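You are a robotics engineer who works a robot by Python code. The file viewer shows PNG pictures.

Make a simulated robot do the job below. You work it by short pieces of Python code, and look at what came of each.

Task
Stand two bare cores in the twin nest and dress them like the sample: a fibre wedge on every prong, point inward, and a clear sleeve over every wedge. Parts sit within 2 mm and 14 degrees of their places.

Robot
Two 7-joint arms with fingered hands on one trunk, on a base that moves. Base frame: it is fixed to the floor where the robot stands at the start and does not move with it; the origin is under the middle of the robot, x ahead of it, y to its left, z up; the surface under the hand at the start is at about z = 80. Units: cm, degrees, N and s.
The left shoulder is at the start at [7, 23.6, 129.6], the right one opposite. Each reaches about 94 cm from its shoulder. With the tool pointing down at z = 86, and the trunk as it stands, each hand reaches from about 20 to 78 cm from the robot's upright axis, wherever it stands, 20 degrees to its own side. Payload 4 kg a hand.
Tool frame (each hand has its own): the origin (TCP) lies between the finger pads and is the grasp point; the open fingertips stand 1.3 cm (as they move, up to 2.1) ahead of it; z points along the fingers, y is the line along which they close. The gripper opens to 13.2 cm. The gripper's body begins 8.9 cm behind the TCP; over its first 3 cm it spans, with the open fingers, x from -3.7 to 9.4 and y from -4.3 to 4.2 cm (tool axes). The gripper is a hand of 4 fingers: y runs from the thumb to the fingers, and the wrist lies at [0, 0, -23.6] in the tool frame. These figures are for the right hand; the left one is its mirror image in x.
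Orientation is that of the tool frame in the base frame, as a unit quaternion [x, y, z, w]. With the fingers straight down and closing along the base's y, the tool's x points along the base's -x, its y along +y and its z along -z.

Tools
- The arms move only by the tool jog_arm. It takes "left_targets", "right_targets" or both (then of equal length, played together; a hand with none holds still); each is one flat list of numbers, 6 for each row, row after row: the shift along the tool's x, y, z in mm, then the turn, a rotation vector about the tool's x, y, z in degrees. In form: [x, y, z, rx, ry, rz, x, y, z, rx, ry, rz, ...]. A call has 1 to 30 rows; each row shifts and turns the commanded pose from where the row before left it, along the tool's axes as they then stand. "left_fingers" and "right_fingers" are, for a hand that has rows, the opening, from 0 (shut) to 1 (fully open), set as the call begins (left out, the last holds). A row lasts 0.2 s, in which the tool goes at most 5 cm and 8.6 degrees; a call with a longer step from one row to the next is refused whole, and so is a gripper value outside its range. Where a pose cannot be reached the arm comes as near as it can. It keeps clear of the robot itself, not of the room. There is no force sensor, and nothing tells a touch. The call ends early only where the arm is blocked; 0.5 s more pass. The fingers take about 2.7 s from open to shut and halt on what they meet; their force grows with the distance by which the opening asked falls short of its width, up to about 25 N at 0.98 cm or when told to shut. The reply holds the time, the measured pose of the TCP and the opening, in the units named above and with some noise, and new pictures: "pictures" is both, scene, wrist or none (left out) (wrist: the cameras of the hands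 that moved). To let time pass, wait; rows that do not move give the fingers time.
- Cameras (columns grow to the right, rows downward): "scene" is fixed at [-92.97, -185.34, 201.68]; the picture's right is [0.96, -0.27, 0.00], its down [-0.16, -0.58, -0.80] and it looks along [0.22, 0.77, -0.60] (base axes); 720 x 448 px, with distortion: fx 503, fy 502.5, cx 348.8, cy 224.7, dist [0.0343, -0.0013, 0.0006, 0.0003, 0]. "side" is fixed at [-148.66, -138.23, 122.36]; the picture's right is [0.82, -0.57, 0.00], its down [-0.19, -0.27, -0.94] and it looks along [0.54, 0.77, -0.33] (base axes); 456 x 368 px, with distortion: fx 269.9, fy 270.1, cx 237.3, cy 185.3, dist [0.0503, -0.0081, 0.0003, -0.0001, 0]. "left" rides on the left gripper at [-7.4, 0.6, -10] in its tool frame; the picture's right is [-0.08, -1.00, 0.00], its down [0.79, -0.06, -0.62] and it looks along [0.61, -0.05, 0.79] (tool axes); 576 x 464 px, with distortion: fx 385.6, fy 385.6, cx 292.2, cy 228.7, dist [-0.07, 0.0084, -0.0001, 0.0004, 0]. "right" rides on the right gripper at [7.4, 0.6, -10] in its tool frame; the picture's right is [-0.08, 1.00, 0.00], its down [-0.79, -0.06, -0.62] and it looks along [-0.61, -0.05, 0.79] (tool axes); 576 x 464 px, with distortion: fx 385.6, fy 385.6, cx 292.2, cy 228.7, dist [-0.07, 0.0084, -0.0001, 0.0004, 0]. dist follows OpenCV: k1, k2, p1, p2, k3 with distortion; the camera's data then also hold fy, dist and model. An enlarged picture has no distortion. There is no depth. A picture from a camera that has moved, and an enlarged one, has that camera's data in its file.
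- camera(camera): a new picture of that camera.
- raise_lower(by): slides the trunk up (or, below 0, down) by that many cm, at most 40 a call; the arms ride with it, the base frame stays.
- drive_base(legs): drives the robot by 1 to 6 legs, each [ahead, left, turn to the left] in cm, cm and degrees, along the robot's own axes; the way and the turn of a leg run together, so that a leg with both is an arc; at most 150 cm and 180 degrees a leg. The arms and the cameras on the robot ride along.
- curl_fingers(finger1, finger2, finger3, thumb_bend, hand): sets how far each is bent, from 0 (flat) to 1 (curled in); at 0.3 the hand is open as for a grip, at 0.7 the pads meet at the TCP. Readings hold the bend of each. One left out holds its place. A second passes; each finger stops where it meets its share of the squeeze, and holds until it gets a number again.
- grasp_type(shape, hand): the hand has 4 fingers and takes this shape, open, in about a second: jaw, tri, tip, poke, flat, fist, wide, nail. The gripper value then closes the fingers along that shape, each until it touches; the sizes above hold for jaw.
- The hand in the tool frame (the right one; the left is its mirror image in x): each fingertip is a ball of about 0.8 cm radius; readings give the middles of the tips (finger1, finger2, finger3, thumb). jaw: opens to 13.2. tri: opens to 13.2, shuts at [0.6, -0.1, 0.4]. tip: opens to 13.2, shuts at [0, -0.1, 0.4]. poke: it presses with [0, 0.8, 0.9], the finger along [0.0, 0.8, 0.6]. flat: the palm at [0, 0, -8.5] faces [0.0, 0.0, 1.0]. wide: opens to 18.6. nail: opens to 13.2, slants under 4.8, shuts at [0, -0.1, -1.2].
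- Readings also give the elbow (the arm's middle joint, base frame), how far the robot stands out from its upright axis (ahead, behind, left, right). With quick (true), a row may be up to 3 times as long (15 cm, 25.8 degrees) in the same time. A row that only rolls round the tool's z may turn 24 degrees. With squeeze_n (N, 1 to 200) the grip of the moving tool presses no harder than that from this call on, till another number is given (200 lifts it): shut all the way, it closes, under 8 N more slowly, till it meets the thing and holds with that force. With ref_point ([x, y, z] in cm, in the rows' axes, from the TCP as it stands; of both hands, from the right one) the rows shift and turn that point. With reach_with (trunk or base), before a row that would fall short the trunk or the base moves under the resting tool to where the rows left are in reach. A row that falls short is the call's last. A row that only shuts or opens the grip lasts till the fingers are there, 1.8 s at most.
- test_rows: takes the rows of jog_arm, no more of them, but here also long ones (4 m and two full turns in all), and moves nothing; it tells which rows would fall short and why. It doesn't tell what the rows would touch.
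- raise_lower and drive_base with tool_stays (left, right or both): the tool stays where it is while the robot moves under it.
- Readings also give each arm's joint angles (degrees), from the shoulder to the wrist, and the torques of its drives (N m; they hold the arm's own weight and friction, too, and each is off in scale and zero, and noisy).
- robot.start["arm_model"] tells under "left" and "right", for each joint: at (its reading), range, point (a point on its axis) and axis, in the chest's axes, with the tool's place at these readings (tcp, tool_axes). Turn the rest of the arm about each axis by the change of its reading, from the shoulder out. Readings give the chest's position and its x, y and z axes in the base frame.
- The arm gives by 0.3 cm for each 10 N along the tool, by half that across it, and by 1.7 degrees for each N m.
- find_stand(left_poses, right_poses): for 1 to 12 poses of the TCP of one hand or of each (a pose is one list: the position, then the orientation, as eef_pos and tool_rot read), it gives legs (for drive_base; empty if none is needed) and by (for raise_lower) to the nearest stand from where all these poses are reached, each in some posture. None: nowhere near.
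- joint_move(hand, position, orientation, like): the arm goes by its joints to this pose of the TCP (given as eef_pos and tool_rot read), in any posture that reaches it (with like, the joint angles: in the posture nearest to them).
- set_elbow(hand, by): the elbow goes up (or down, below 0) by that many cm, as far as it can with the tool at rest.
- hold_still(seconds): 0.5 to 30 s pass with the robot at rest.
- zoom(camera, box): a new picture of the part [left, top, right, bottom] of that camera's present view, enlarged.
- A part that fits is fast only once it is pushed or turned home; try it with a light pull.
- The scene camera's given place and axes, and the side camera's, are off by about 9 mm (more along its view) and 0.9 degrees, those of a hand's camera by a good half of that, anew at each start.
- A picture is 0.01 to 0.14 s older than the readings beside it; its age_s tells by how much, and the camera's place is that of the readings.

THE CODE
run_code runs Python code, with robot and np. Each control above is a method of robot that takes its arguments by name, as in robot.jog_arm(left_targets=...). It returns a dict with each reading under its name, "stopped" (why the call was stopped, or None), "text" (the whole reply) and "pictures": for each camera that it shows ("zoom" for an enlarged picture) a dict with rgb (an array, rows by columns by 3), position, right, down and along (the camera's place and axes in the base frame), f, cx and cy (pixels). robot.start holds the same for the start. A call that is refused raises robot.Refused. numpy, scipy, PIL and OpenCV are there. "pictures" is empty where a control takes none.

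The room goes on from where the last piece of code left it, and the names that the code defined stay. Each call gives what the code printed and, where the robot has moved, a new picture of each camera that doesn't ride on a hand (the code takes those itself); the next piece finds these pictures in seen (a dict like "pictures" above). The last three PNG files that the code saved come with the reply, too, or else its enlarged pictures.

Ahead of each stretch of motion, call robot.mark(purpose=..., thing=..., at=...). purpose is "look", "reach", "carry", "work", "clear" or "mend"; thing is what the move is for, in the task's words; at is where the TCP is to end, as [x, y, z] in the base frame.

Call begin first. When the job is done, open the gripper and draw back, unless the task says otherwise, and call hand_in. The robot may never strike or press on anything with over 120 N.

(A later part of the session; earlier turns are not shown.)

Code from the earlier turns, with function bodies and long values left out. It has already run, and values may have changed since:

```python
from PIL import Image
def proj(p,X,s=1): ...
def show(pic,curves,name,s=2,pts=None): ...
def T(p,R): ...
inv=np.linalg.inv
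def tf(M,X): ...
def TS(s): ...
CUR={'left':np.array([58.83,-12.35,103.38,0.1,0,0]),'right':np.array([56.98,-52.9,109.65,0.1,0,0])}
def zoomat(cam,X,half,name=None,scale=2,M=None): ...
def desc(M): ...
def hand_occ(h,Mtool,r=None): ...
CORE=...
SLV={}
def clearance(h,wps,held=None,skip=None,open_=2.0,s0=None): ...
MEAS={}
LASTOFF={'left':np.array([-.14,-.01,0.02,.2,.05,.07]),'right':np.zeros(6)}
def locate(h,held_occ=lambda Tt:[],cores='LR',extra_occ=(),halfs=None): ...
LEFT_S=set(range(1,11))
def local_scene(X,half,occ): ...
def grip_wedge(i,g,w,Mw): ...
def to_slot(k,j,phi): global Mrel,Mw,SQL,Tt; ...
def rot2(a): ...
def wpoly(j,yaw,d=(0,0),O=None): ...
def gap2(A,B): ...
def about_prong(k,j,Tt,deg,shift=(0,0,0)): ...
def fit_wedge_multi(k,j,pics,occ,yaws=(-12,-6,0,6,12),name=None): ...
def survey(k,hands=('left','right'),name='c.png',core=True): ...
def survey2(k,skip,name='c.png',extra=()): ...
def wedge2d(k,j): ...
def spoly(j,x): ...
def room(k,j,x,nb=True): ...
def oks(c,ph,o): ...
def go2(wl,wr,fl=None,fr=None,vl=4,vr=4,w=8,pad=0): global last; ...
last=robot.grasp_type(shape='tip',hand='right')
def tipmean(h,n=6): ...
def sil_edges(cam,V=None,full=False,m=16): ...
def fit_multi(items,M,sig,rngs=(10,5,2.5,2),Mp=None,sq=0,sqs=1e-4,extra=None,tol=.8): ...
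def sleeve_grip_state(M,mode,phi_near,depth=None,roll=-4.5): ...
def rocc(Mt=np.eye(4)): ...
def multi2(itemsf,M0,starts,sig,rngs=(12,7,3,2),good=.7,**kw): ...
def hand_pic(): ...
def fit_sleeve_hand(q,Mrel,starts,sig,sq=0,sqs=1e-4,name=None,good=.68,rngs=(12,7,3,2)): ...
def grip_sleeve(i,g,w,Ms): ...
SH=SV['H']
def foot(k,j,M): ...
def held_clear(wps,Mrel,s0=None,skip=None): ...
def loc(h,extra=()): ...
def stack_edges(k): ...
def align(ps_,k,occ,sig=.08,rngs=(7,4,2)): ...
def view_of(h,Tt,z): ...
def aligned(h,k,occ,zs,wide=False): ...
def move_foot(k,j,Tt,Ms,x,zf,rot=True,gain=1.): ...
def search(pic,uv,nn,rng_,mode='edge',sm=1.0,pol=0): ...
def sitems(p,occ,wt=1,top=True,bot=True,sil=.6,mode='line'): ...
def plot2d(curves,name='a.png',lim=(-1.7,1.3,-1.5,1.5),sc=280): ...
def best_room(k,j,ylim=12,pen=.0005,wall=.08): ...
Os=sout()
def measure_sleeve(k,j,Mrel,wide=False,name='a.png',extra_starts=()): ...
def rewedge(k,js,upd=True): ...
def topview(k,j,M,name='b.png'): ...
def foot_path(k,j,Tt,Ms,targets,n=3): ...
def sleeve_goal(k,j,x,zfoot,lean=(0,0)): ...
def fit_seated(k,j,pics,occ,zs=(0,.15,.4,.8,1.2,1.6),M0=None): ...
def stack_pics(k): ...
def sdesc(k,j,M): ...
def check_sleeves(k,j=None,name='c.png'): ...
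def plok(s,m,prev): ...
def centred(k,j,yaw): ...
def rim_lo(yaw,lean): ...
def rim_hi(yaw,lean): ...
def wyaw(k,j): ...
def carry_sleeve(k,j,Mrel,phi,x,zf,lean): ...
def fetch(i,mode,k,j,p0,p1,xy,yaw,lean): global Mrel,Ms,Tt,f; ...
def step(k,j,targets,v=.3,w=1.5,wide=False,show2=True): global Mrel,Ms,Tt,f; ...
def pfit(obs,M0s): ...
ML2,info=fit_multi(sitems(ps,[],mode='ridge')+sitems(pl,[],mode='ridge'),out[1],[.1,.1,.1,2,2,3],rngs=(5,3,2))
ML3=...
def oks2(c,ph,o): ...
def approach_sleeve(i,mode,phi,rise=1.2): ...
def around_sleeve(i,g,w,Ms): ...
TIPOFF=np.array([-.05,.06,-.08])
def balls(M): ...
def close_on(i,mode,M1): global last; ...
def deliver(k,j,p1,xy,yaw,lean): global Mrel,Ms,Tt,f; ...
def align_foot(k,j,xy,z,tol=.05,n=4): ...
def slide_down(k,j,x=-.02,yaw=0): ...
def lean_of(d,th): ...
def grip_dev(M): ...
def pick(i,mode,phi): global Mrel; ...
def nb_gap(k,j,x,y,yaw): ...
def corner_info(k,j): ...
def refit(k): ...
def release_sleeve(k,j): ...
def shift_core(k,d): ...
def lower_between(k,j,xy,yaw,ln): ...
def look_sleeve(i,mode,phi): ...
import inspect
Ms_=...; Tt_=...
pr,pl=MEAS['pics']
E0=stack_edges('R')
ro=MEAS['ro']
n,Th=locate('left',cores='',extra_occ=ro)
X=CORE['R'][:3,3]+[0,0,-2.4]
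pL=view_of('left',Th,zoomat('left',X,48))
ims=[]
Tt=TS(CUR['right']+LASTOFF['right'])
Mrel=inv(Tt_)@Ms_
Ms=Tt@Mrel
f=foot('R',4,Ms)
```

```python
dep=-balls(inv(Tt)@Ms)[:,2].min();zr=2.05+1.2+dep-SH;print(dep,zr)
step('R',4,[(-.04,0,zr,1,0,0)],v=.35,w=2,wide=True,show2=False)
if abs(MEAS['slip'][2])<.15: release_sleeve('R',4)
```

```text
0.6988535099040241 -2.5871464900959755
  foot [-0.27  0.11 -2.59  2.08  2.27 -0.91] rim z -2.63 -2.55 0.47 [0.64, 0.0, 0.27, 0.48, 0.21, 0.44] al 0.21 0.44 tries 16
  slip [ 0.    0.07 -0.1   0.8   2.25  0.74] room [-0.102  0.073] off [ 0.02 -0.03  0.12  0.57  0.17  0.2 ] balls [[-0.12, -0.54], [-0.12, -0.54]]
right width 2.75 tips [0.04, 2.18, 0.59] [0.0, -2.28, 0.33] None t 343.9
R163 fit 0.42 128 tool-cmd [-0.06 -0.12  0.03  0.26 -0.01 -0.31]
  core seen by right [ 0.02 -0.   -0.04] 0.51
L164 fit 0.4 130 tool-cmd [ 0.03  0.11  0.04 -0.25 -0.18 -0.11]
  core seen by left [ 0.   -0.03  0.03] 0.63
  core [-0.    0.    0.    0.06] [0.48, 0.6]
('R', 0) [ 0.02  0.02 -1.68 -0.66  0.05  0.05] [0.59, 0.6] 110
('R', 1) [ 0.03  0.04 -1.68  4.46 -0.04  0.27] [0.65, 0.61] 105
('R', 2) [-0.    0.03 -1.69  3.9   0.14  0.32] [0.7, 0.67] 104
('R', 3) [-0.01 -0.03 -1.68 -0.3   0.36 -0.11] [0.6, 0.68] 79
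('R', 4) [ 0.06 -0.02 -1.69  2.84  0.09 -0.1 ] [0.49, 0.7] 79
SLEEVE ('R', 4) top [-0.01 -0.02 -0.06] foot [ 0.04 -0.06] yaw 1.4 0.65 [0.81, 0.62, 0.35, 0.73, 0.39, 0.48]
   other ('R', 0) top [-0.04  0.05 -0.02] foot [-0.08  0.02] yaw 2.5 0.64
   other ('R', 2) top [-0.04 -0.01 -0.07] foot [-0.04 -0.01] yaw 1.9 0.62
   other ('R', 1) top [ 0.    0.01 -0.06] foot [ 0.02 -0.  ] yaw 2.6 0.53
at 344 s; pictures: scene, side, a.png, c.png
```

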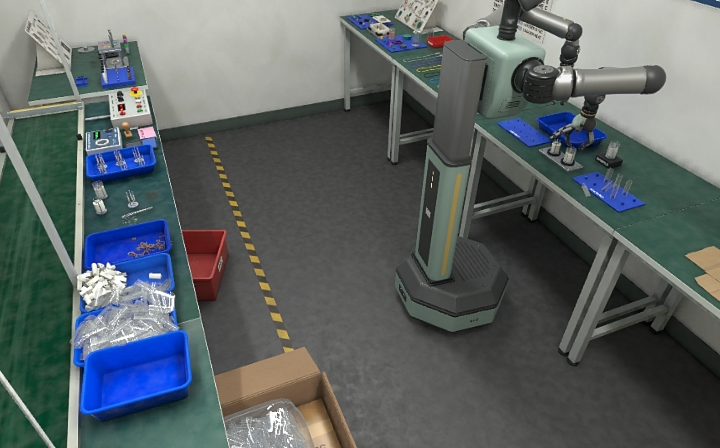

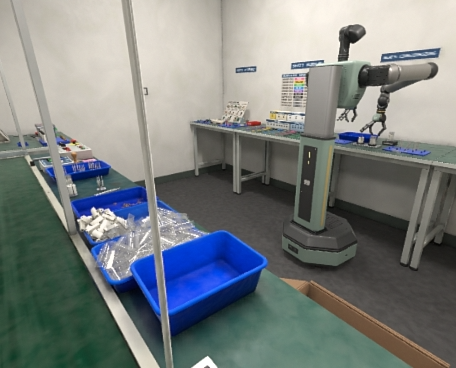

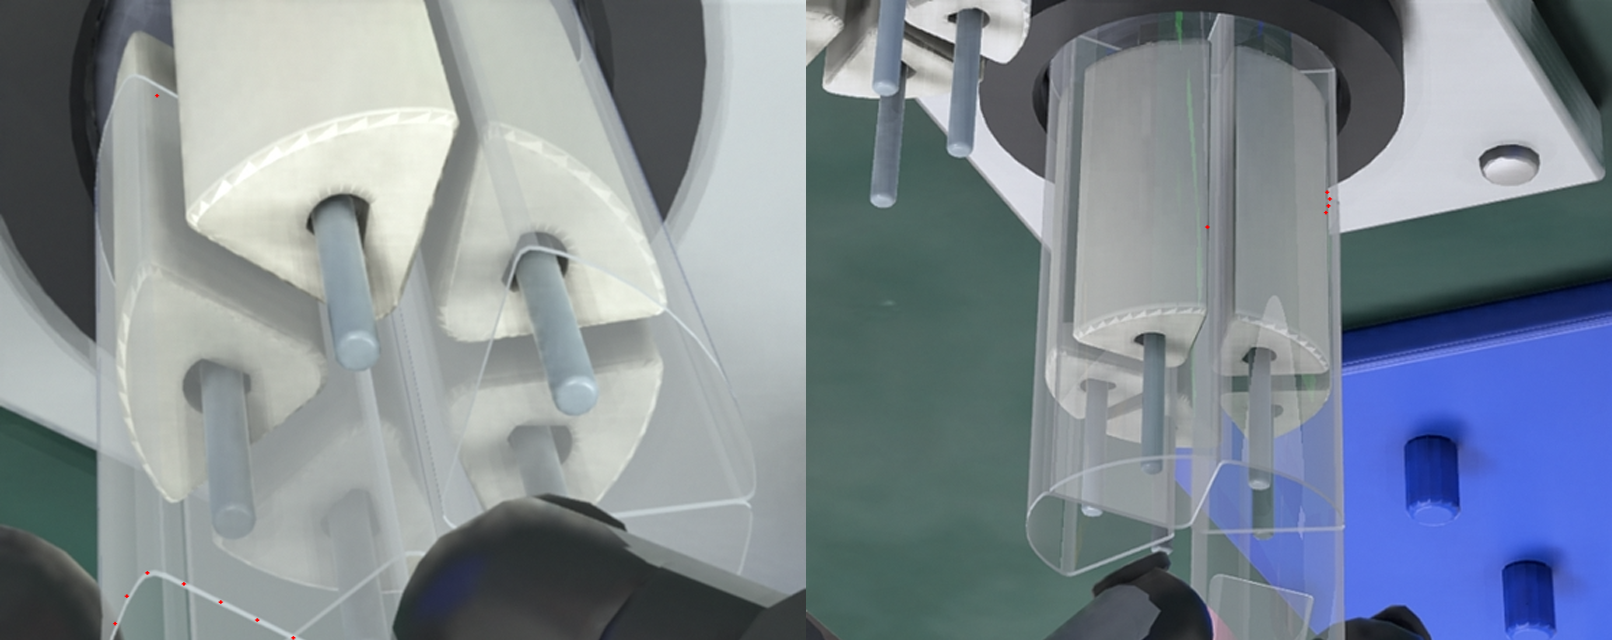

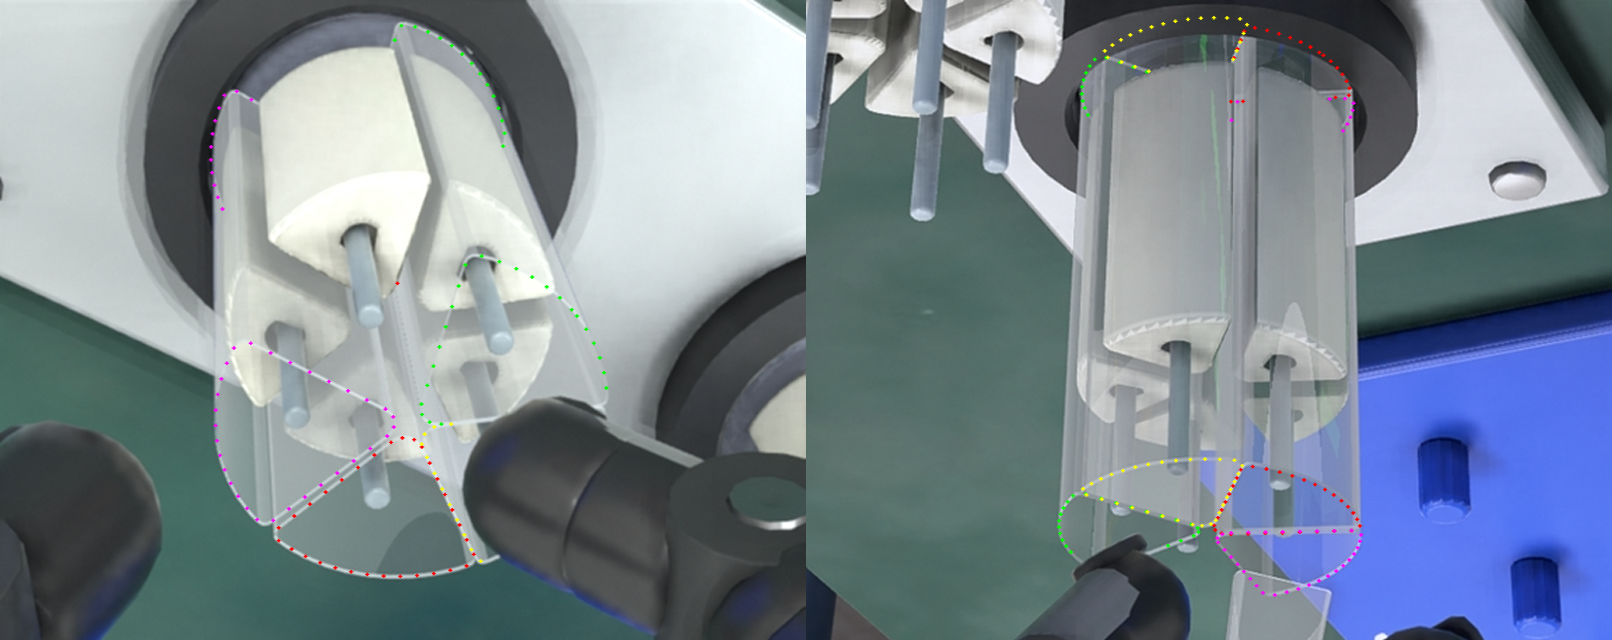

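```python
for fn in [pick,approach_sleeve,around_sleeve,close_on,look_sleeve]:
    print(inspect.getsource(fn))
print(LEFT_S,{i:desc(SLV[i]).round(1).tolist() for i in LEFT_S})
```

```text
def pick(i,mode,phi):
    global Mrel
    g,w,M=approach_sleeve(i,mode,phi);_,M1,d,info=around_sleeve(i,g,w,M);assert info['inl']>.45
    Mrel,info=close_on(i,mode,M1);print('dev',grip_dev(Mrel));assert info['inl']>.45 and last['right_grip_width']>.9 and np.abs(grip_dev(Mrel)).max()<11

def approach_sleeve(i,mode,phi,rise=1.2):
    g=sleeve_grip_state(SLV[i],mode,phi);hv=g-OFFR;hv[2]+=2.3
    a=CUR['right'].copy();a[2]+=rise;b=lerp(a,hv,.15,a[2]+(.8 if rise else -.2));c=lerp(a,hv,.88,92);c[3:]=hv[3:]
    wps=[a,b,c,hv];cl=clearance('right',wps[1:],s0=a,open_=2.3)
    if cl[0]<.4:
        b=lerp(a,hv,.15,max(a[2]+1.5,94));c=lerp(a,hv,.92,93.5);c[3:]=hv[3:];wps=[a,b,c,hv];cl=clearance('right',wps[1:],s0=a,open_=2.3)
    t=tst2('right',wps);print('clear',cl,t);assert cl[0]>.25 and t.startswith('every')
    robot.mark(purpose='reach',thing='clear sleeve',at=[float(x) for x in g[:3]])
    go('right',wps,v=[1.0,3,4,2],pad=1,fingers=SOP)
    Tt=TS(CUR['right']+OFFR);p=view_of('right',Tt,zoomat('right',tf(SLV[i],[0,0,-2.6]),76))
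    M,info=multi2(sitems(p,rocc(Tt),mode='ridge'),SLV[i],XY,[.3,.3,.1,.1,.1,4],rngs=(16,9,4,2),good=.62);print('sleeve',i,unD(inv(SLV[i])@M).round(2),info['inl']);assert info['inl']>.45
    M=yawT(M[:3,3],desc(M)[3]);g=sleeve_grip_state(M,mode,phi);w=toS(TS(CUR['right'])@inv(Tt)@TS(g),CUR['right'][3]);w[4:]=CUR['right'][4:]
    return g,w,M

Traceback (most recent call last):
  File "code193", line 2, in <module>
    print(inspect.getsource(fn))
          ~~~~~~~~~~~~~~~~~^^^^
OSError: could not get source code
at 344 s; pictures: none, as the robot has not moved
```

```python
print(LEFT_S,{i:desc(SLV[i]).round(1).tolist() for i in LEFT_S})
print(CUR['right'].round(1))
for i,m,p in((8,1,93),(7,1,57),(9,0,-21)):
    g=sleeve_grip_state(SLV[i],m,p);print(i,g.round(1),clearance('right',[g],s0=g+[0,0,2,0,0,0],skip=i,open_=2.3))
```

```text
{3, 4, 7, 8, 9} {3: [56.1, -52.2, 87.7, -105.0, 0.0, -0.0], 4: [56.8, -54.7, 87.6, 86.3, 0.0, 0.0], 7: [61.8, -44.2, 87.6, -123.1, 0.0, -0.0], 8: [62.3, -49.2, 87.6, -86.8, 0.0, -0.0], 9: [62.8, -54.1, 87.6, -21.0, 0.0, -0.0]}
[ 56.  -27.7  90.1  39.4  -2.6  -0.7]
8 [ 62.2 -49.1  87.3   3.2  -4.5   0. ] (np.float64(-0.25), 's9', 3, [62.2, -49.1, 87.3, 3.2])
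7 [ 61.8 -44.1  87.3 -33.1  -4.5   0. ] (np.float64(-0.05), 's7', 1, [61.8, -44.1, 87.3, -33.1])
9 [  62.7  -54.    87.3 -111.    -4.5    0. ] (np.float64(0.01), 's9', 0, [62.7, -54.0, 87.3, -111.0])
at 344 s; pictures: none, as the robot has not moved
```

```python
print(last['right_fingertips'])
print([ (i,m,p,round(oks(SLV[i][:2,3],p,[SLV[q][:2,3] for q in LEFT_S if q!=i]),2)) for i,m,p in((8,1,93),(7,1,57),(9,0,-21))])
```

```text
[[2.24, 10.22, -1.19], [0.04, 2.18, 0.59], [-2.28, 10.21, -1.2], [0.0, -2.28, 0.33]]
[(8, 1, 93, np.float64(1.4)), (7, 1, 57, np.float64(4.64)), (9, 0, -21, np.float64(8.15))]
at 344 s; pictures: none, as the robot has not moved
```

```python
def segd(P,a,b):
    d=b-a;t=np.clip((P-a)@d/(d@d),0,1);return np.linalg.norm(P-a-t[:,None]*d,axis=1)
def spts(M,n=8): return np.vstack([tf(M,np.c_[Os,np.full(len(Os),z)]) for z in np.linspace(0,-SH,n)])
def fine_clear(Tt,objs,r=None):
    oc=hand_occ('right',Tt@T(TIPOFF,np.eye(3)),r);out={}
    for nm,M in objs.items():
        P=spts(M,14);ds=[(segd(P,o[1],o[2]).min()-o[3],n) for n,o in enumerate(oc) if o[0]=='cap'];out[nm]=(round(float(min(ds)[0]),2),min(ds)[1])
    return out
objs={i:(SLV[i] if i!=3 else ML3) for i in LEFT_S};objs[2]=ML2
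for i,m,p in((8,1,93),(7,1,57),(9,0,-21),(9,1,159)):
    g=sleeve_grip_state(SLV[i],m,p);print(i,m,fine_clear(TS(g),objs))
```

```text
8 1 {3: (4.46, 3), 4: (3.64, 3), 7: (-0.17, 1), 8: (0.41, 2), 9: (-0.31, 3), 2: (10.83, 6)}
7 1 {3: (3.45, 5), 4: (4.73, 5), 7: (0.41, 2), 8: (1.39, 3), 9: (5.12, 5), 2: (9.45, 2)}
9 0 {3: (1.31, 3), 4: (0.92, 3), 7: (6.92, 3), 8: (2.53, 3), 9: (0.41, 2), 2: (10.64, 5)}
9 1 {3: (1.62, 1), 4: (1.06, 1), 7: (6.44, 7), 8: (2.6, 1), 9: (0.41, 2), 2: (7.14, 7)}
at 344 s; pictures: none, as the robot has not moved
```

```python
src=inspect.getsource(close_on).replace("    last=robot.hold_still(seconds=.5);z,q=hand_pic()","    if last['right_grip_width']>1.4: last=robot.hold_still(seconds=.5)\n    z,q=hand_pic()")
exec(src)
pick(7,1,57)
```

```text
clear (np.float64(0.74), 's7', 1, [61.8, -44.1, 89.6, -33.1]) every row is in reach
right cmd [ 61.84 -44.08  89.65 -33.06  -4.65   0.  ] read-cmd [ 0.13 -0.16 -0.02 -0.08  0.18  0.25] w 2.79 j [93.5, 48.5, -110.1, 105.4, -68.0, -2.3, 89.1] t 347.8
sleeve 7 [-0.13 -0.11  0.02  0.06  0.2  -0.07] 0.81
clear (np.float64(1.12), 's8', 3, [61.8, -43.9, 87.4, -33.1])
before closing [-0.21 -0.22  0.07] {'inl': 0.73, 'per': [(0.9, 62), (0.66, 62), (0.53, 32)], 'sq': 0.0}
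  pinch line: lateral [-0.22 -0.21] depth 0.51 radial -0.28
  pinch line: lateral [0.03 0.04] depth 0.61 radial -0.03
right width 1.35 tips [0.01, 1.37, 0.54] [-0.03, -1.79, 0.39] None t 351.4
in hand [ 0.09 -0.    0.03  0.11  1.47 -0.37] 0.76 balls [[-1.55, 0.02, -0.68], [1.61, 0.05, -0.69]]
then    [-0. -0.  0.  0. -0.  0.] 0.75 balls [[-1.55, 0.03, -0.68], [1.61, 0.05, -0.69]] 1.35
dev (np.float64(2.3), np.float64(0.6))
at 351 s; pictures: scene, side, b.png
```

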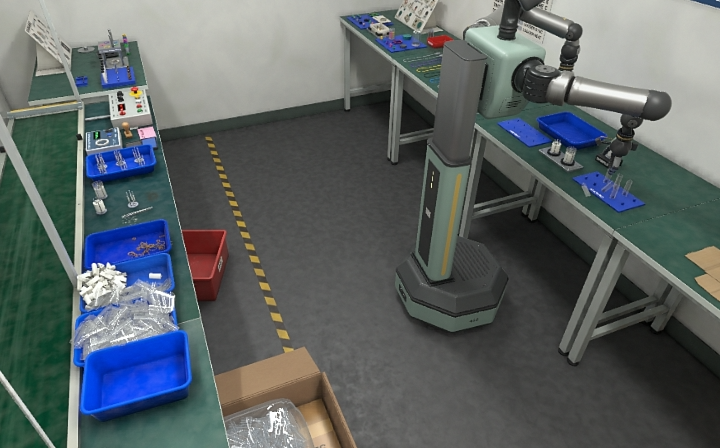

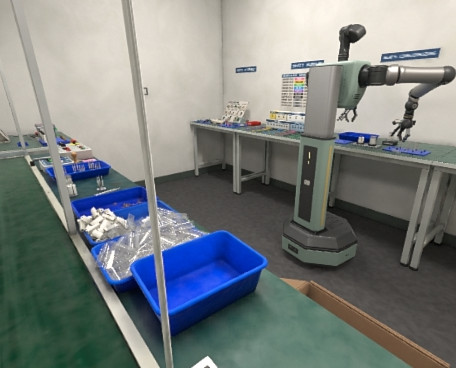

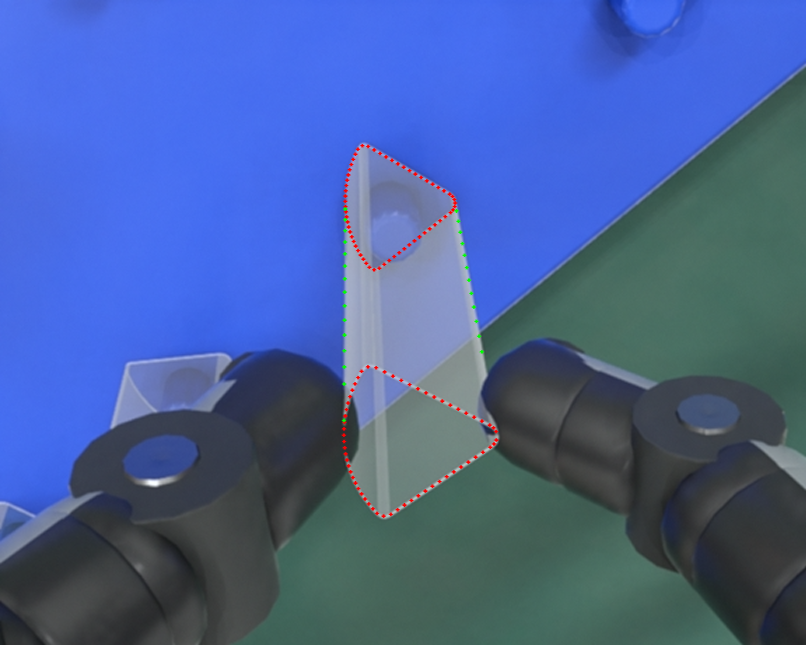

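```python
YW=wyaw('R',3)+.8;LN=(10.,0.)
print(YW,[(x,y,nb_gap('R',3,x,y,YW)) for x in(.4,.5) for y in(-.08,-.04,0,.04)])
deliver('R',3,58,(.5,-.02),YW,LN)
```

```text
0.504 [(0.4, -0.08, [np.float64(0.17), np.float64(0.32)]), (0.4, -0.04, [np.float64(0.2), np.float64(0.29)]), (0.4, 0, [np.float64(0.24), np.float64(0.26)]), (0.4, 0.04, [np.float64(0.27), np.float64(0.23)]), (0.5, -0.08, [np.float64(0.23), np.float64(0.38)]), (0.5, -0.04, [np.float64(0.26), np.float64(0.35)]), (0.5, 0, [np.float64(0.29), np.float64(0.32)]), (0.5, 0.04, [np.float64(0.33), np.float64(0.29)])]
clear (np.float64(1.25), 'coreR', [54.4, -30.0, 96.0, -31.6, -13.1, -0.0]) (np.float64(1.99), 's8', 1, [61.8, -44.1, 89.4, -33.1]) every row is in reach
right cmd [ 53.88 -28.93  95.35 -31.55 -13.06  -0.02] read-cmd [ 0.04  0.04 -0.03 -0.1   0.14  0.35] w 1.35 j [94.3, 39.0, -103.4, 126.7, -67.7, -9.7, 117.3] t 354.7
  foot [ 0.46 -0.03  2.84  0.44  9.68  0.43] rim z 2.7 3.0 0.67 [0.72, 0.84, 0.0, 0.0, 0.12, 0.84] al 0.39 0.67 tries 1
  slip [-0.01  0.03 -0.06 -0.1  -0.45 -0.12] room [-0.258] off [-0.01 -0.    0.21  0.08  0.01  0.31] balls [[0.03, -0.61], [0.06, -0.64]]
at 355 s; pictures: scene, side, a.png
```

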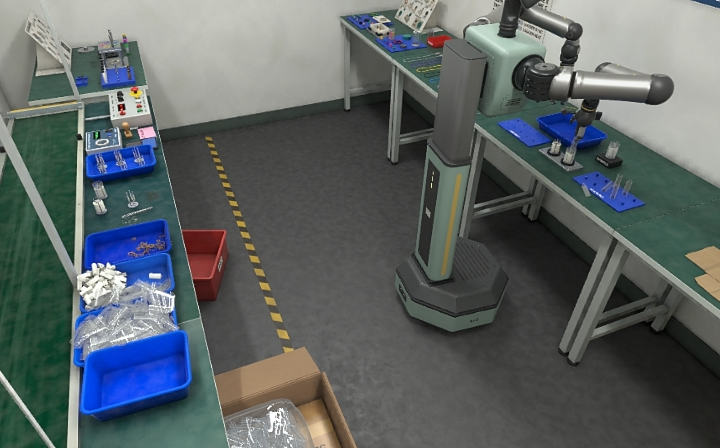

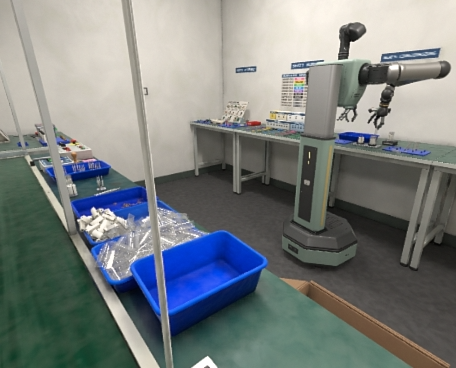

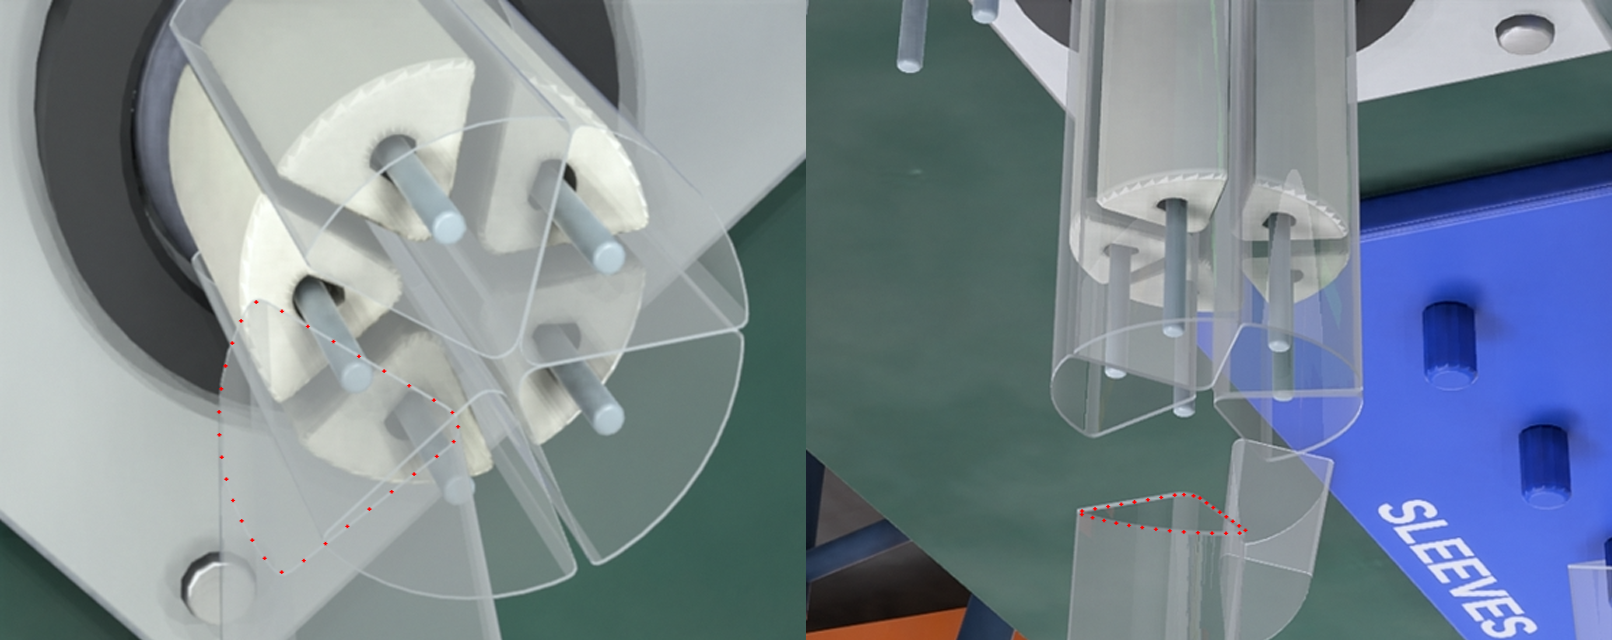

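```python
lower_between('R',3,(.42,.01),YW,LN)
```

```text
ff [-0.03  0.02] gaps [np.float64(0.26), np.float64(0.26)]
  foot [ 0.36  0.05  1.48  0.63  9.8  -0.26] rim z 1.34 1.65 0.56 [0.7, 0.73, 0.12, 0.0, 0.13, 0.56] al 0.37 0.68 tries 6
  slip [ 0.    0.01 -0.01 -0.03  0.    0.02] room [-0.175] off [-0.06 -0.03  0.1   0.16  0.22  0.01] balls [[0.02, -0.6], [0.05, -0.63]]
at 356 s; pictures: scene, side, a.png, b.png
```

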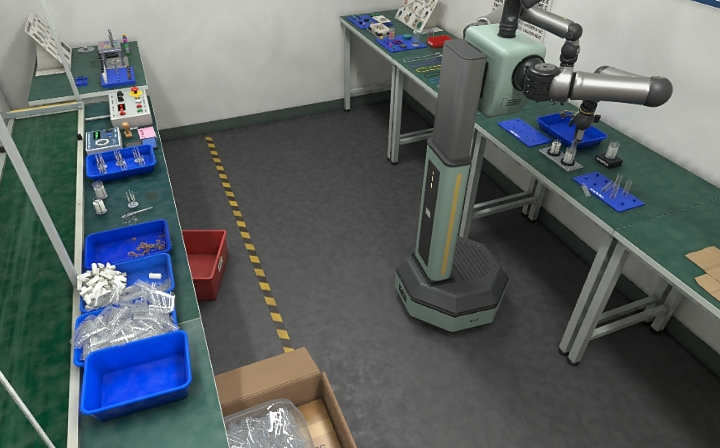

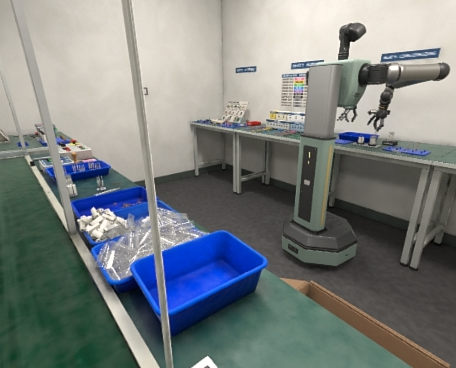

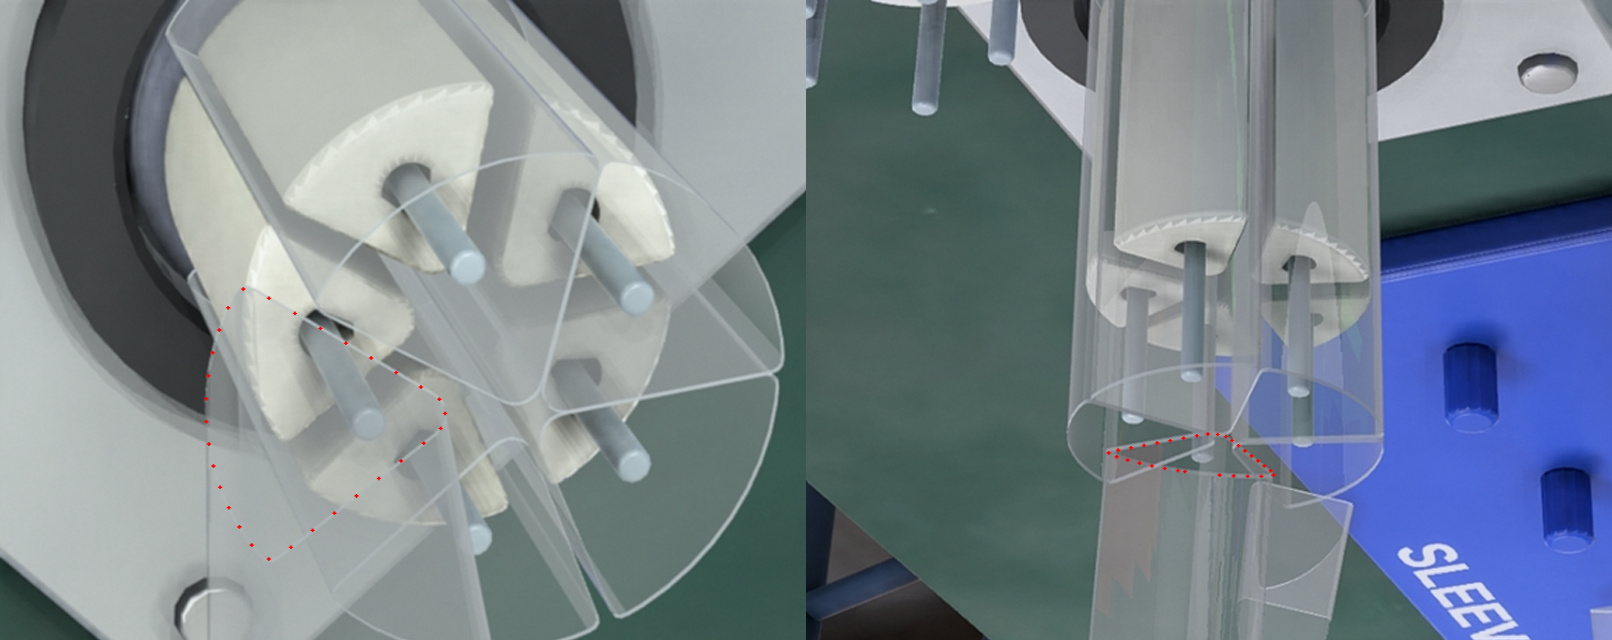

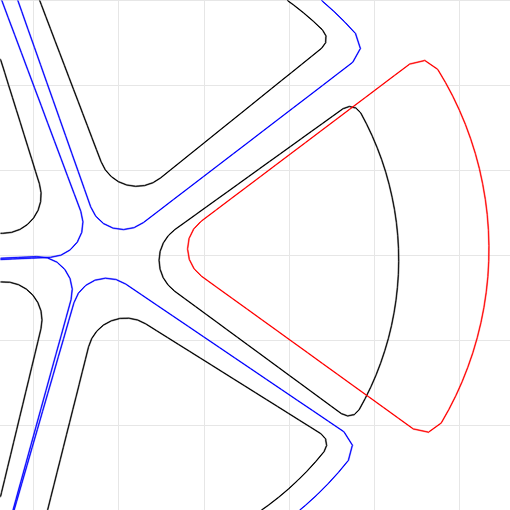

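```python
C0,mg=centred('R',3,YW);print(C0,mg)
step('R',3,[(.1,C0[1]*.5,1.0,YW,*LN),(C0[0]+.04,C0[1],.36,YW,*LN)],v=.3,w=2)
rewedge('R',[3]);corner_info('R',3)
```

```text
[-0.052 -0.035] [0.132]
  foot [ 0.   -0.05  0.39  0.64 10.18 -0.29] rim z 0.24 0.56 0.64 [0.92, 0.78, 0.32, 0.0, 0.18, 0.43] al 0.31 0.59 tries 1
  slip [ 0.   -0.03  0.04  0.25  0.02  0.01] room [0.089] off [-0.09 -0.05  0.08  0.29  0.06 -0.05] balls [[0.05, -0.64], [0.08, -0.68]]
  wedge 3 [-0.04 -0.04 -1.68 -0.24  0.   -0.26] [0.62, 0.56]
   {'arc': (0.2, 0.24), 'arcP': (0.19, 0.29), 'flatPc': (0.1, 0.35), 'flatPa': (0.08, 0.53), 'apex': (0.17, 0.56), 'flatMa': (0.1, 0.53), 'flatMc': (0.11, 0.33), 'arcM': (0.21, 0.28)}
at 358 s; pictures: scene, side, a.png, b.png
```

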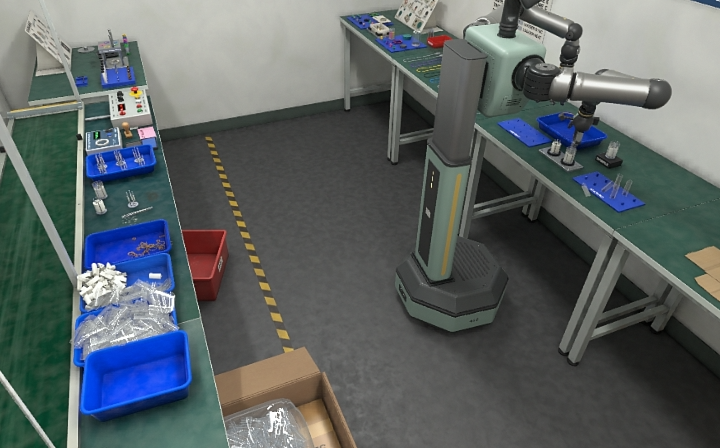

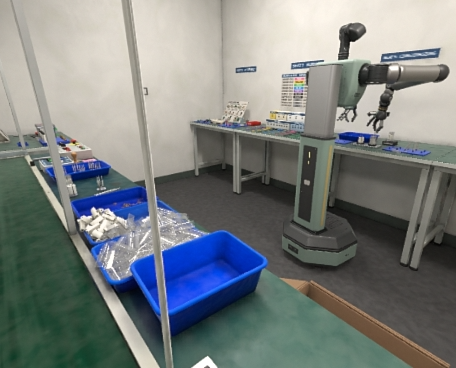

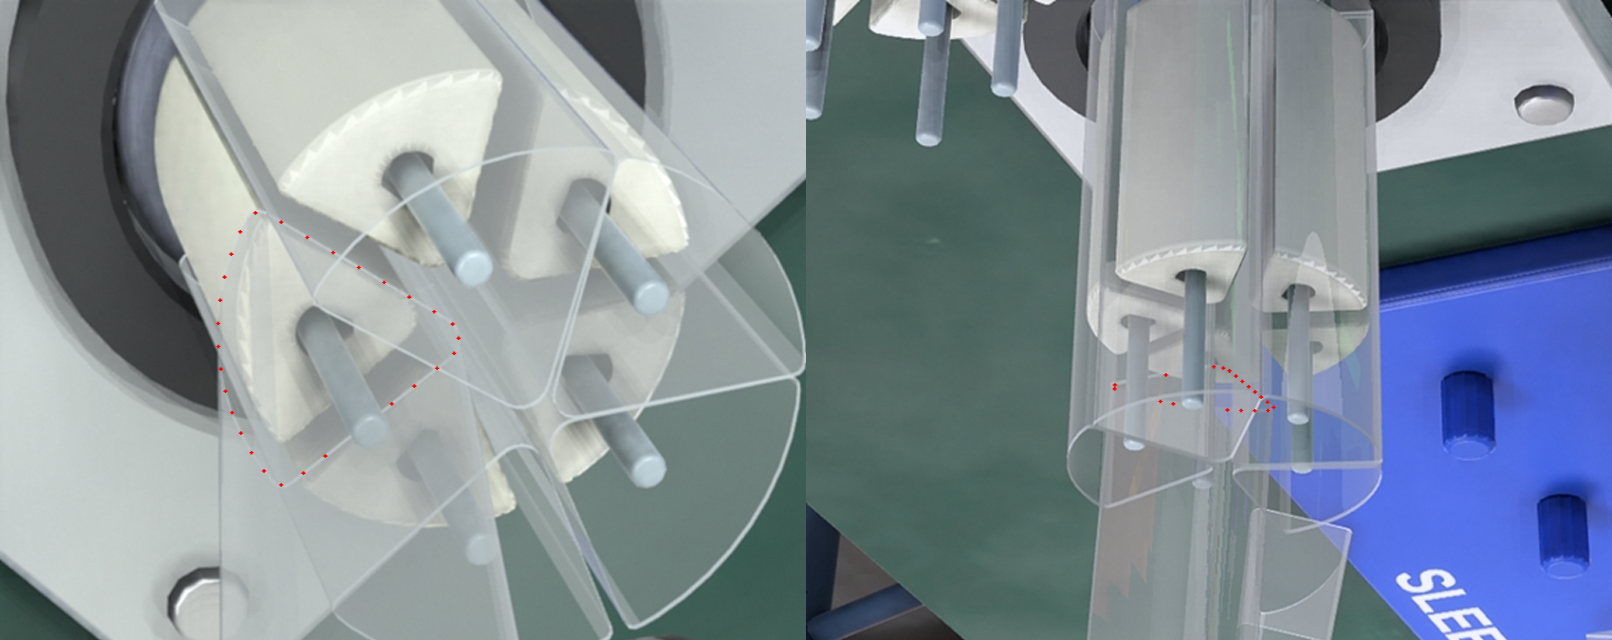

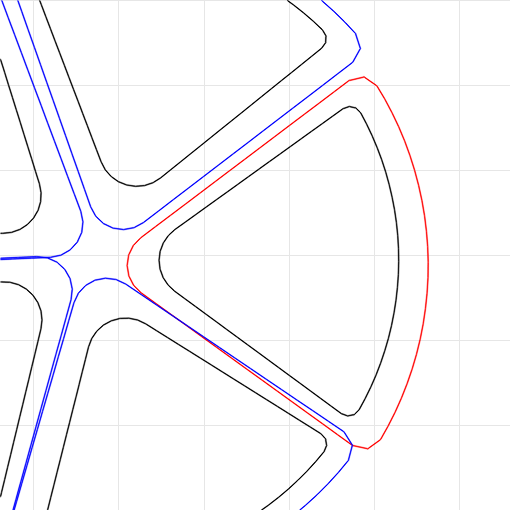

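```python
step('R',3,[(-.03,-.045,.13,0,*LN),(-.09,-.045,.06,0,*LN),(-.09,-.045,-.04,0,*LN)],v=.3,w=2)
corner_info('R',3)
```

```text
foot [-0.04 -0.04 -0.06  0.07 10.27 -0.52] rim z -0.21 0.11 0.66 [0.92, 0.84, 0.5, 0.0, 0.1, 0.24] al 0.3 0.54 tries 1
  slip [ 0.   -0.03  0.04  0.33  0.02  0.01] room [0.116] off [-0.09 -0.05  0.08  0.29  0.06 -0.05] balls [[0.07, -0.68], [0.1, -0.72]]
   {'arc': (0.15, -0.21), 'arcP': (0.16, -0.16), 'flatPc': (0.12, -0.1), 'flatPa': (0.11, 0.08), 'apex': (0.21, 0.11), 'flatMa': (0.12, 0.08), 'flatMc': (0.12, -0.12), 'arcM': (0.17, -0.17)}
at 360 s; pictures: scene, side, a.png, b.png
```

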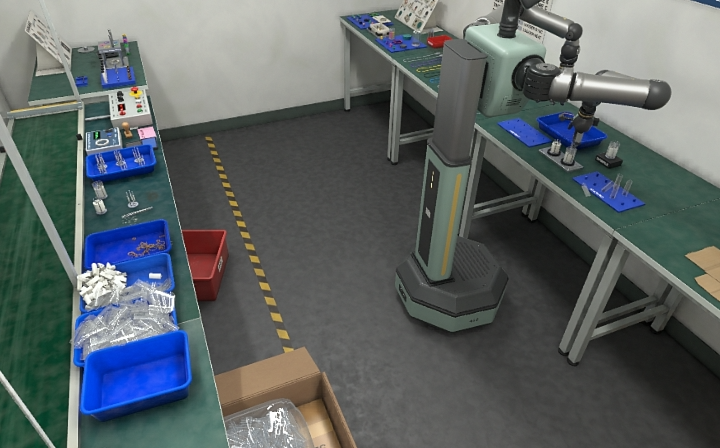

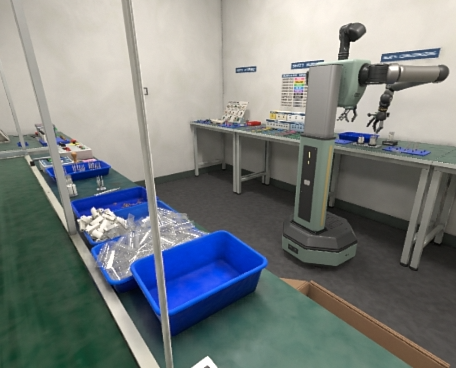

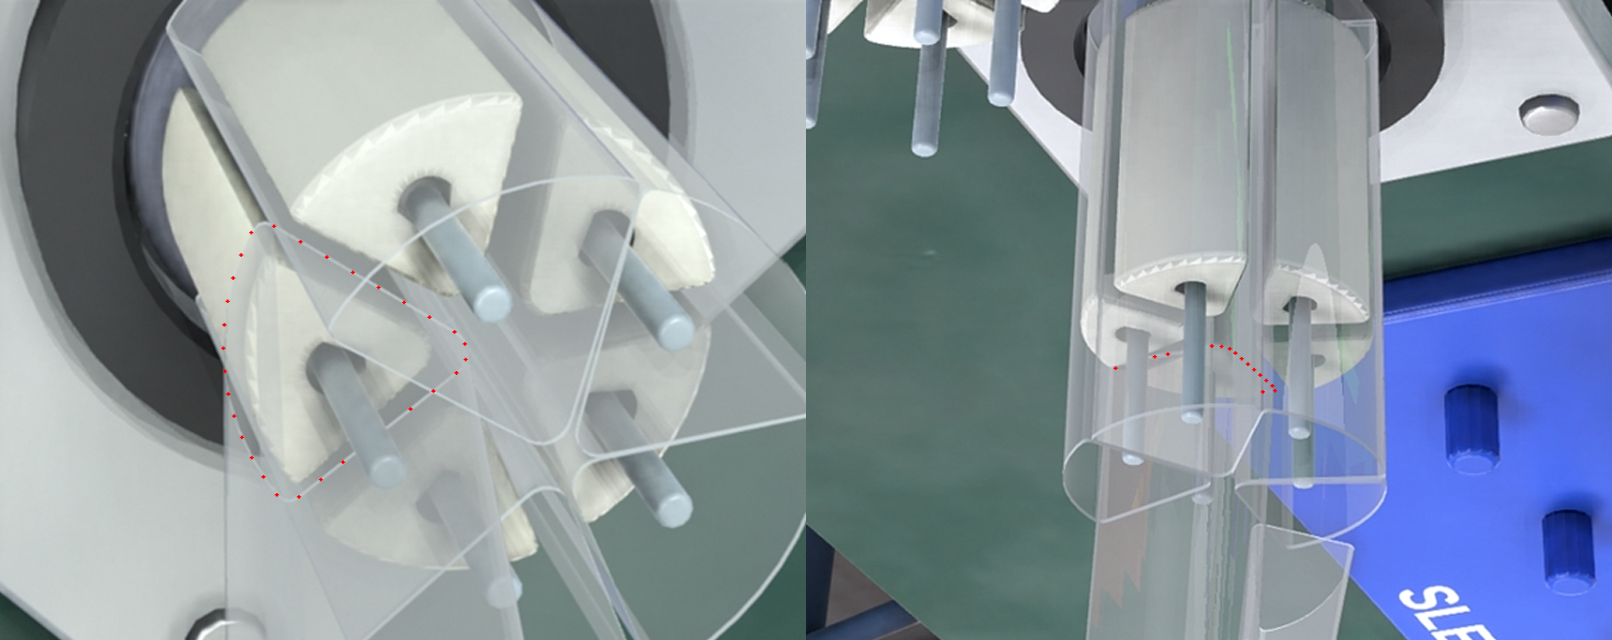

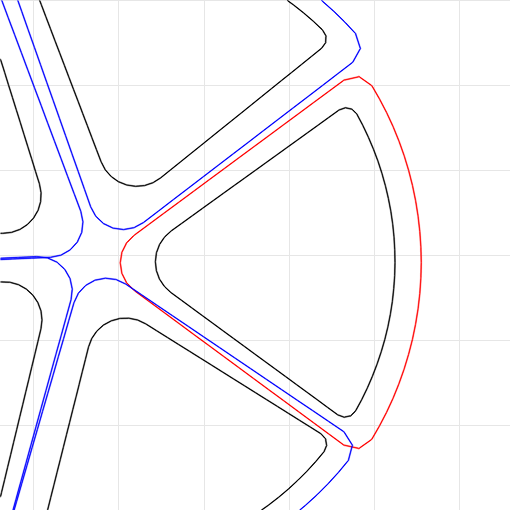

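```python
step('R',3,[(-.07,-.04,-.25,0,9,0),(-.06,-.03,-.5,0,6,0)],v=.3,w=2)
corner_info('R',3)
```

```text
foot [-0.04  0.1  -0.64 -0.58  5.82 -0.14] rim z -0.72 -0.54 0.77 [1.0, 0.77, 0.52, 0.0, 0.12, 0.17] al 0.26 0.52 tries 1
  slip [ 0.   -0.02  0.05  0.5  -0.04 -0.81] room [0.008] off [-0.09 -0.05  0.08  0.29  0.06 -0.05] balls [[0.07, -0.74], [0.14, -0.77]]
   {'arc': (0.17, -0.72), 'arcP': (0.25, -0.69), 'flatPc': (0.24, -0.66), 'flatPa': (0.23, -0.55), 'apex': (0.22, -0.54), 'flatMa': (0.06, -0.55), 'flatMc': (0.02, -0.67), 'arcM': (0.1, -0.7)}
at 365 s; pictures: scene, side, a.png, b.png
```

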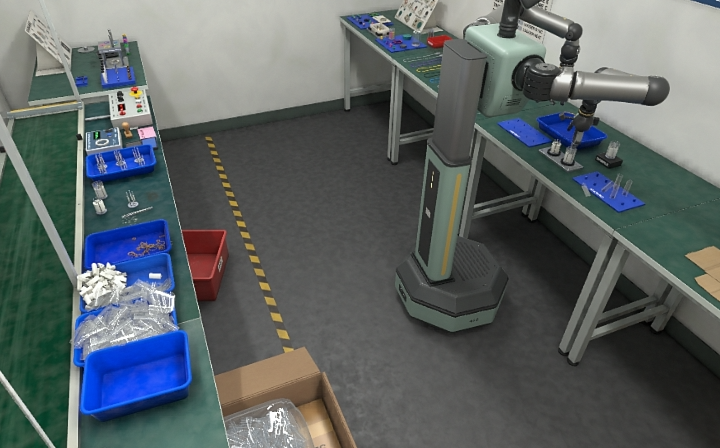

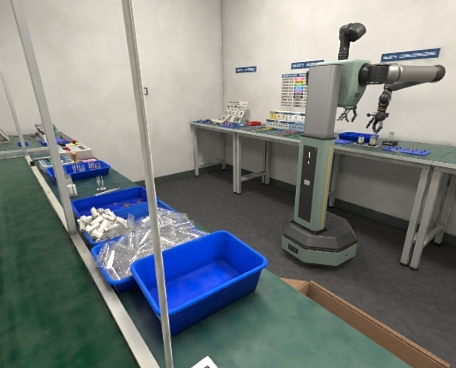

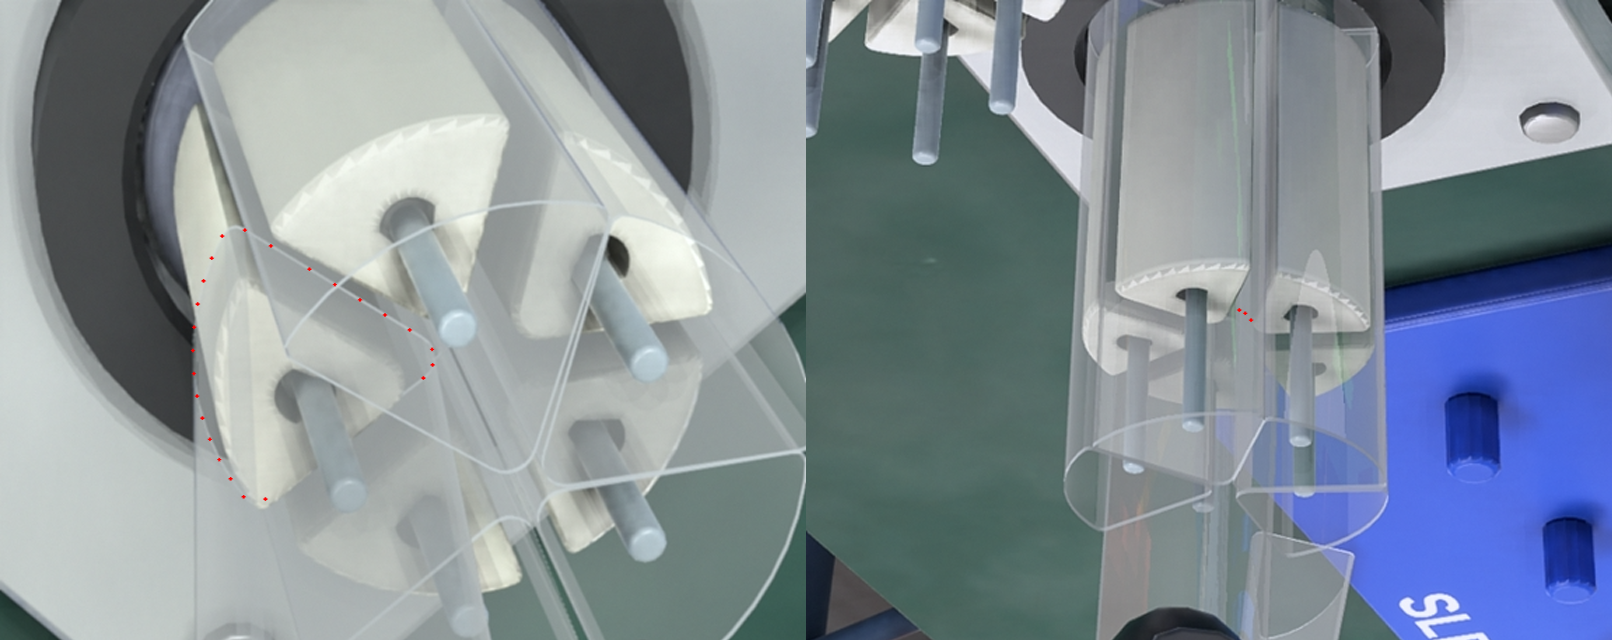

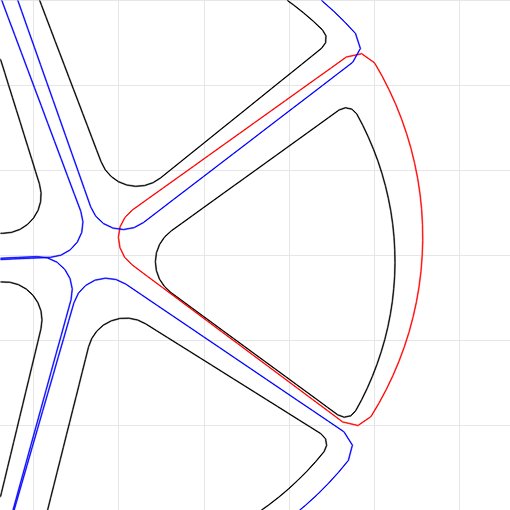

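```python
Tt=TS(CUR['right']+LASTOFF['right']);Ms=Tt@Mrel;f=foot('R',3,Ms);print(f.round(2))
step('R',3,[(-.04,0,-.8,0,2.5,0),(-.03,0,-1.3,0,0,0)],v=.35,w=2,wide=True,show2=False)
```

```text
[-0.09  0.01 -0.39 -0.86  5.71 -0.29]
  foot [-0.07  0.06 -1.49 -0.43 -1.21 -0.67] rim z -1.51 -1.47 0.59 [0.92, 0.23, 0.05, 0.0, 0.0, 0.0] al 0.19 0.54 tries 1
  slip [-0.1   0.01 -0.05  0.54 -1.27 -0.52] room [0.062] off [-0.09 -0.05  0.08  0.29  0.06 -0.05] balls [[0.02, -0.72], [0.09, -0.63]]
at 366 s; pictures: scene, side, a.png
```

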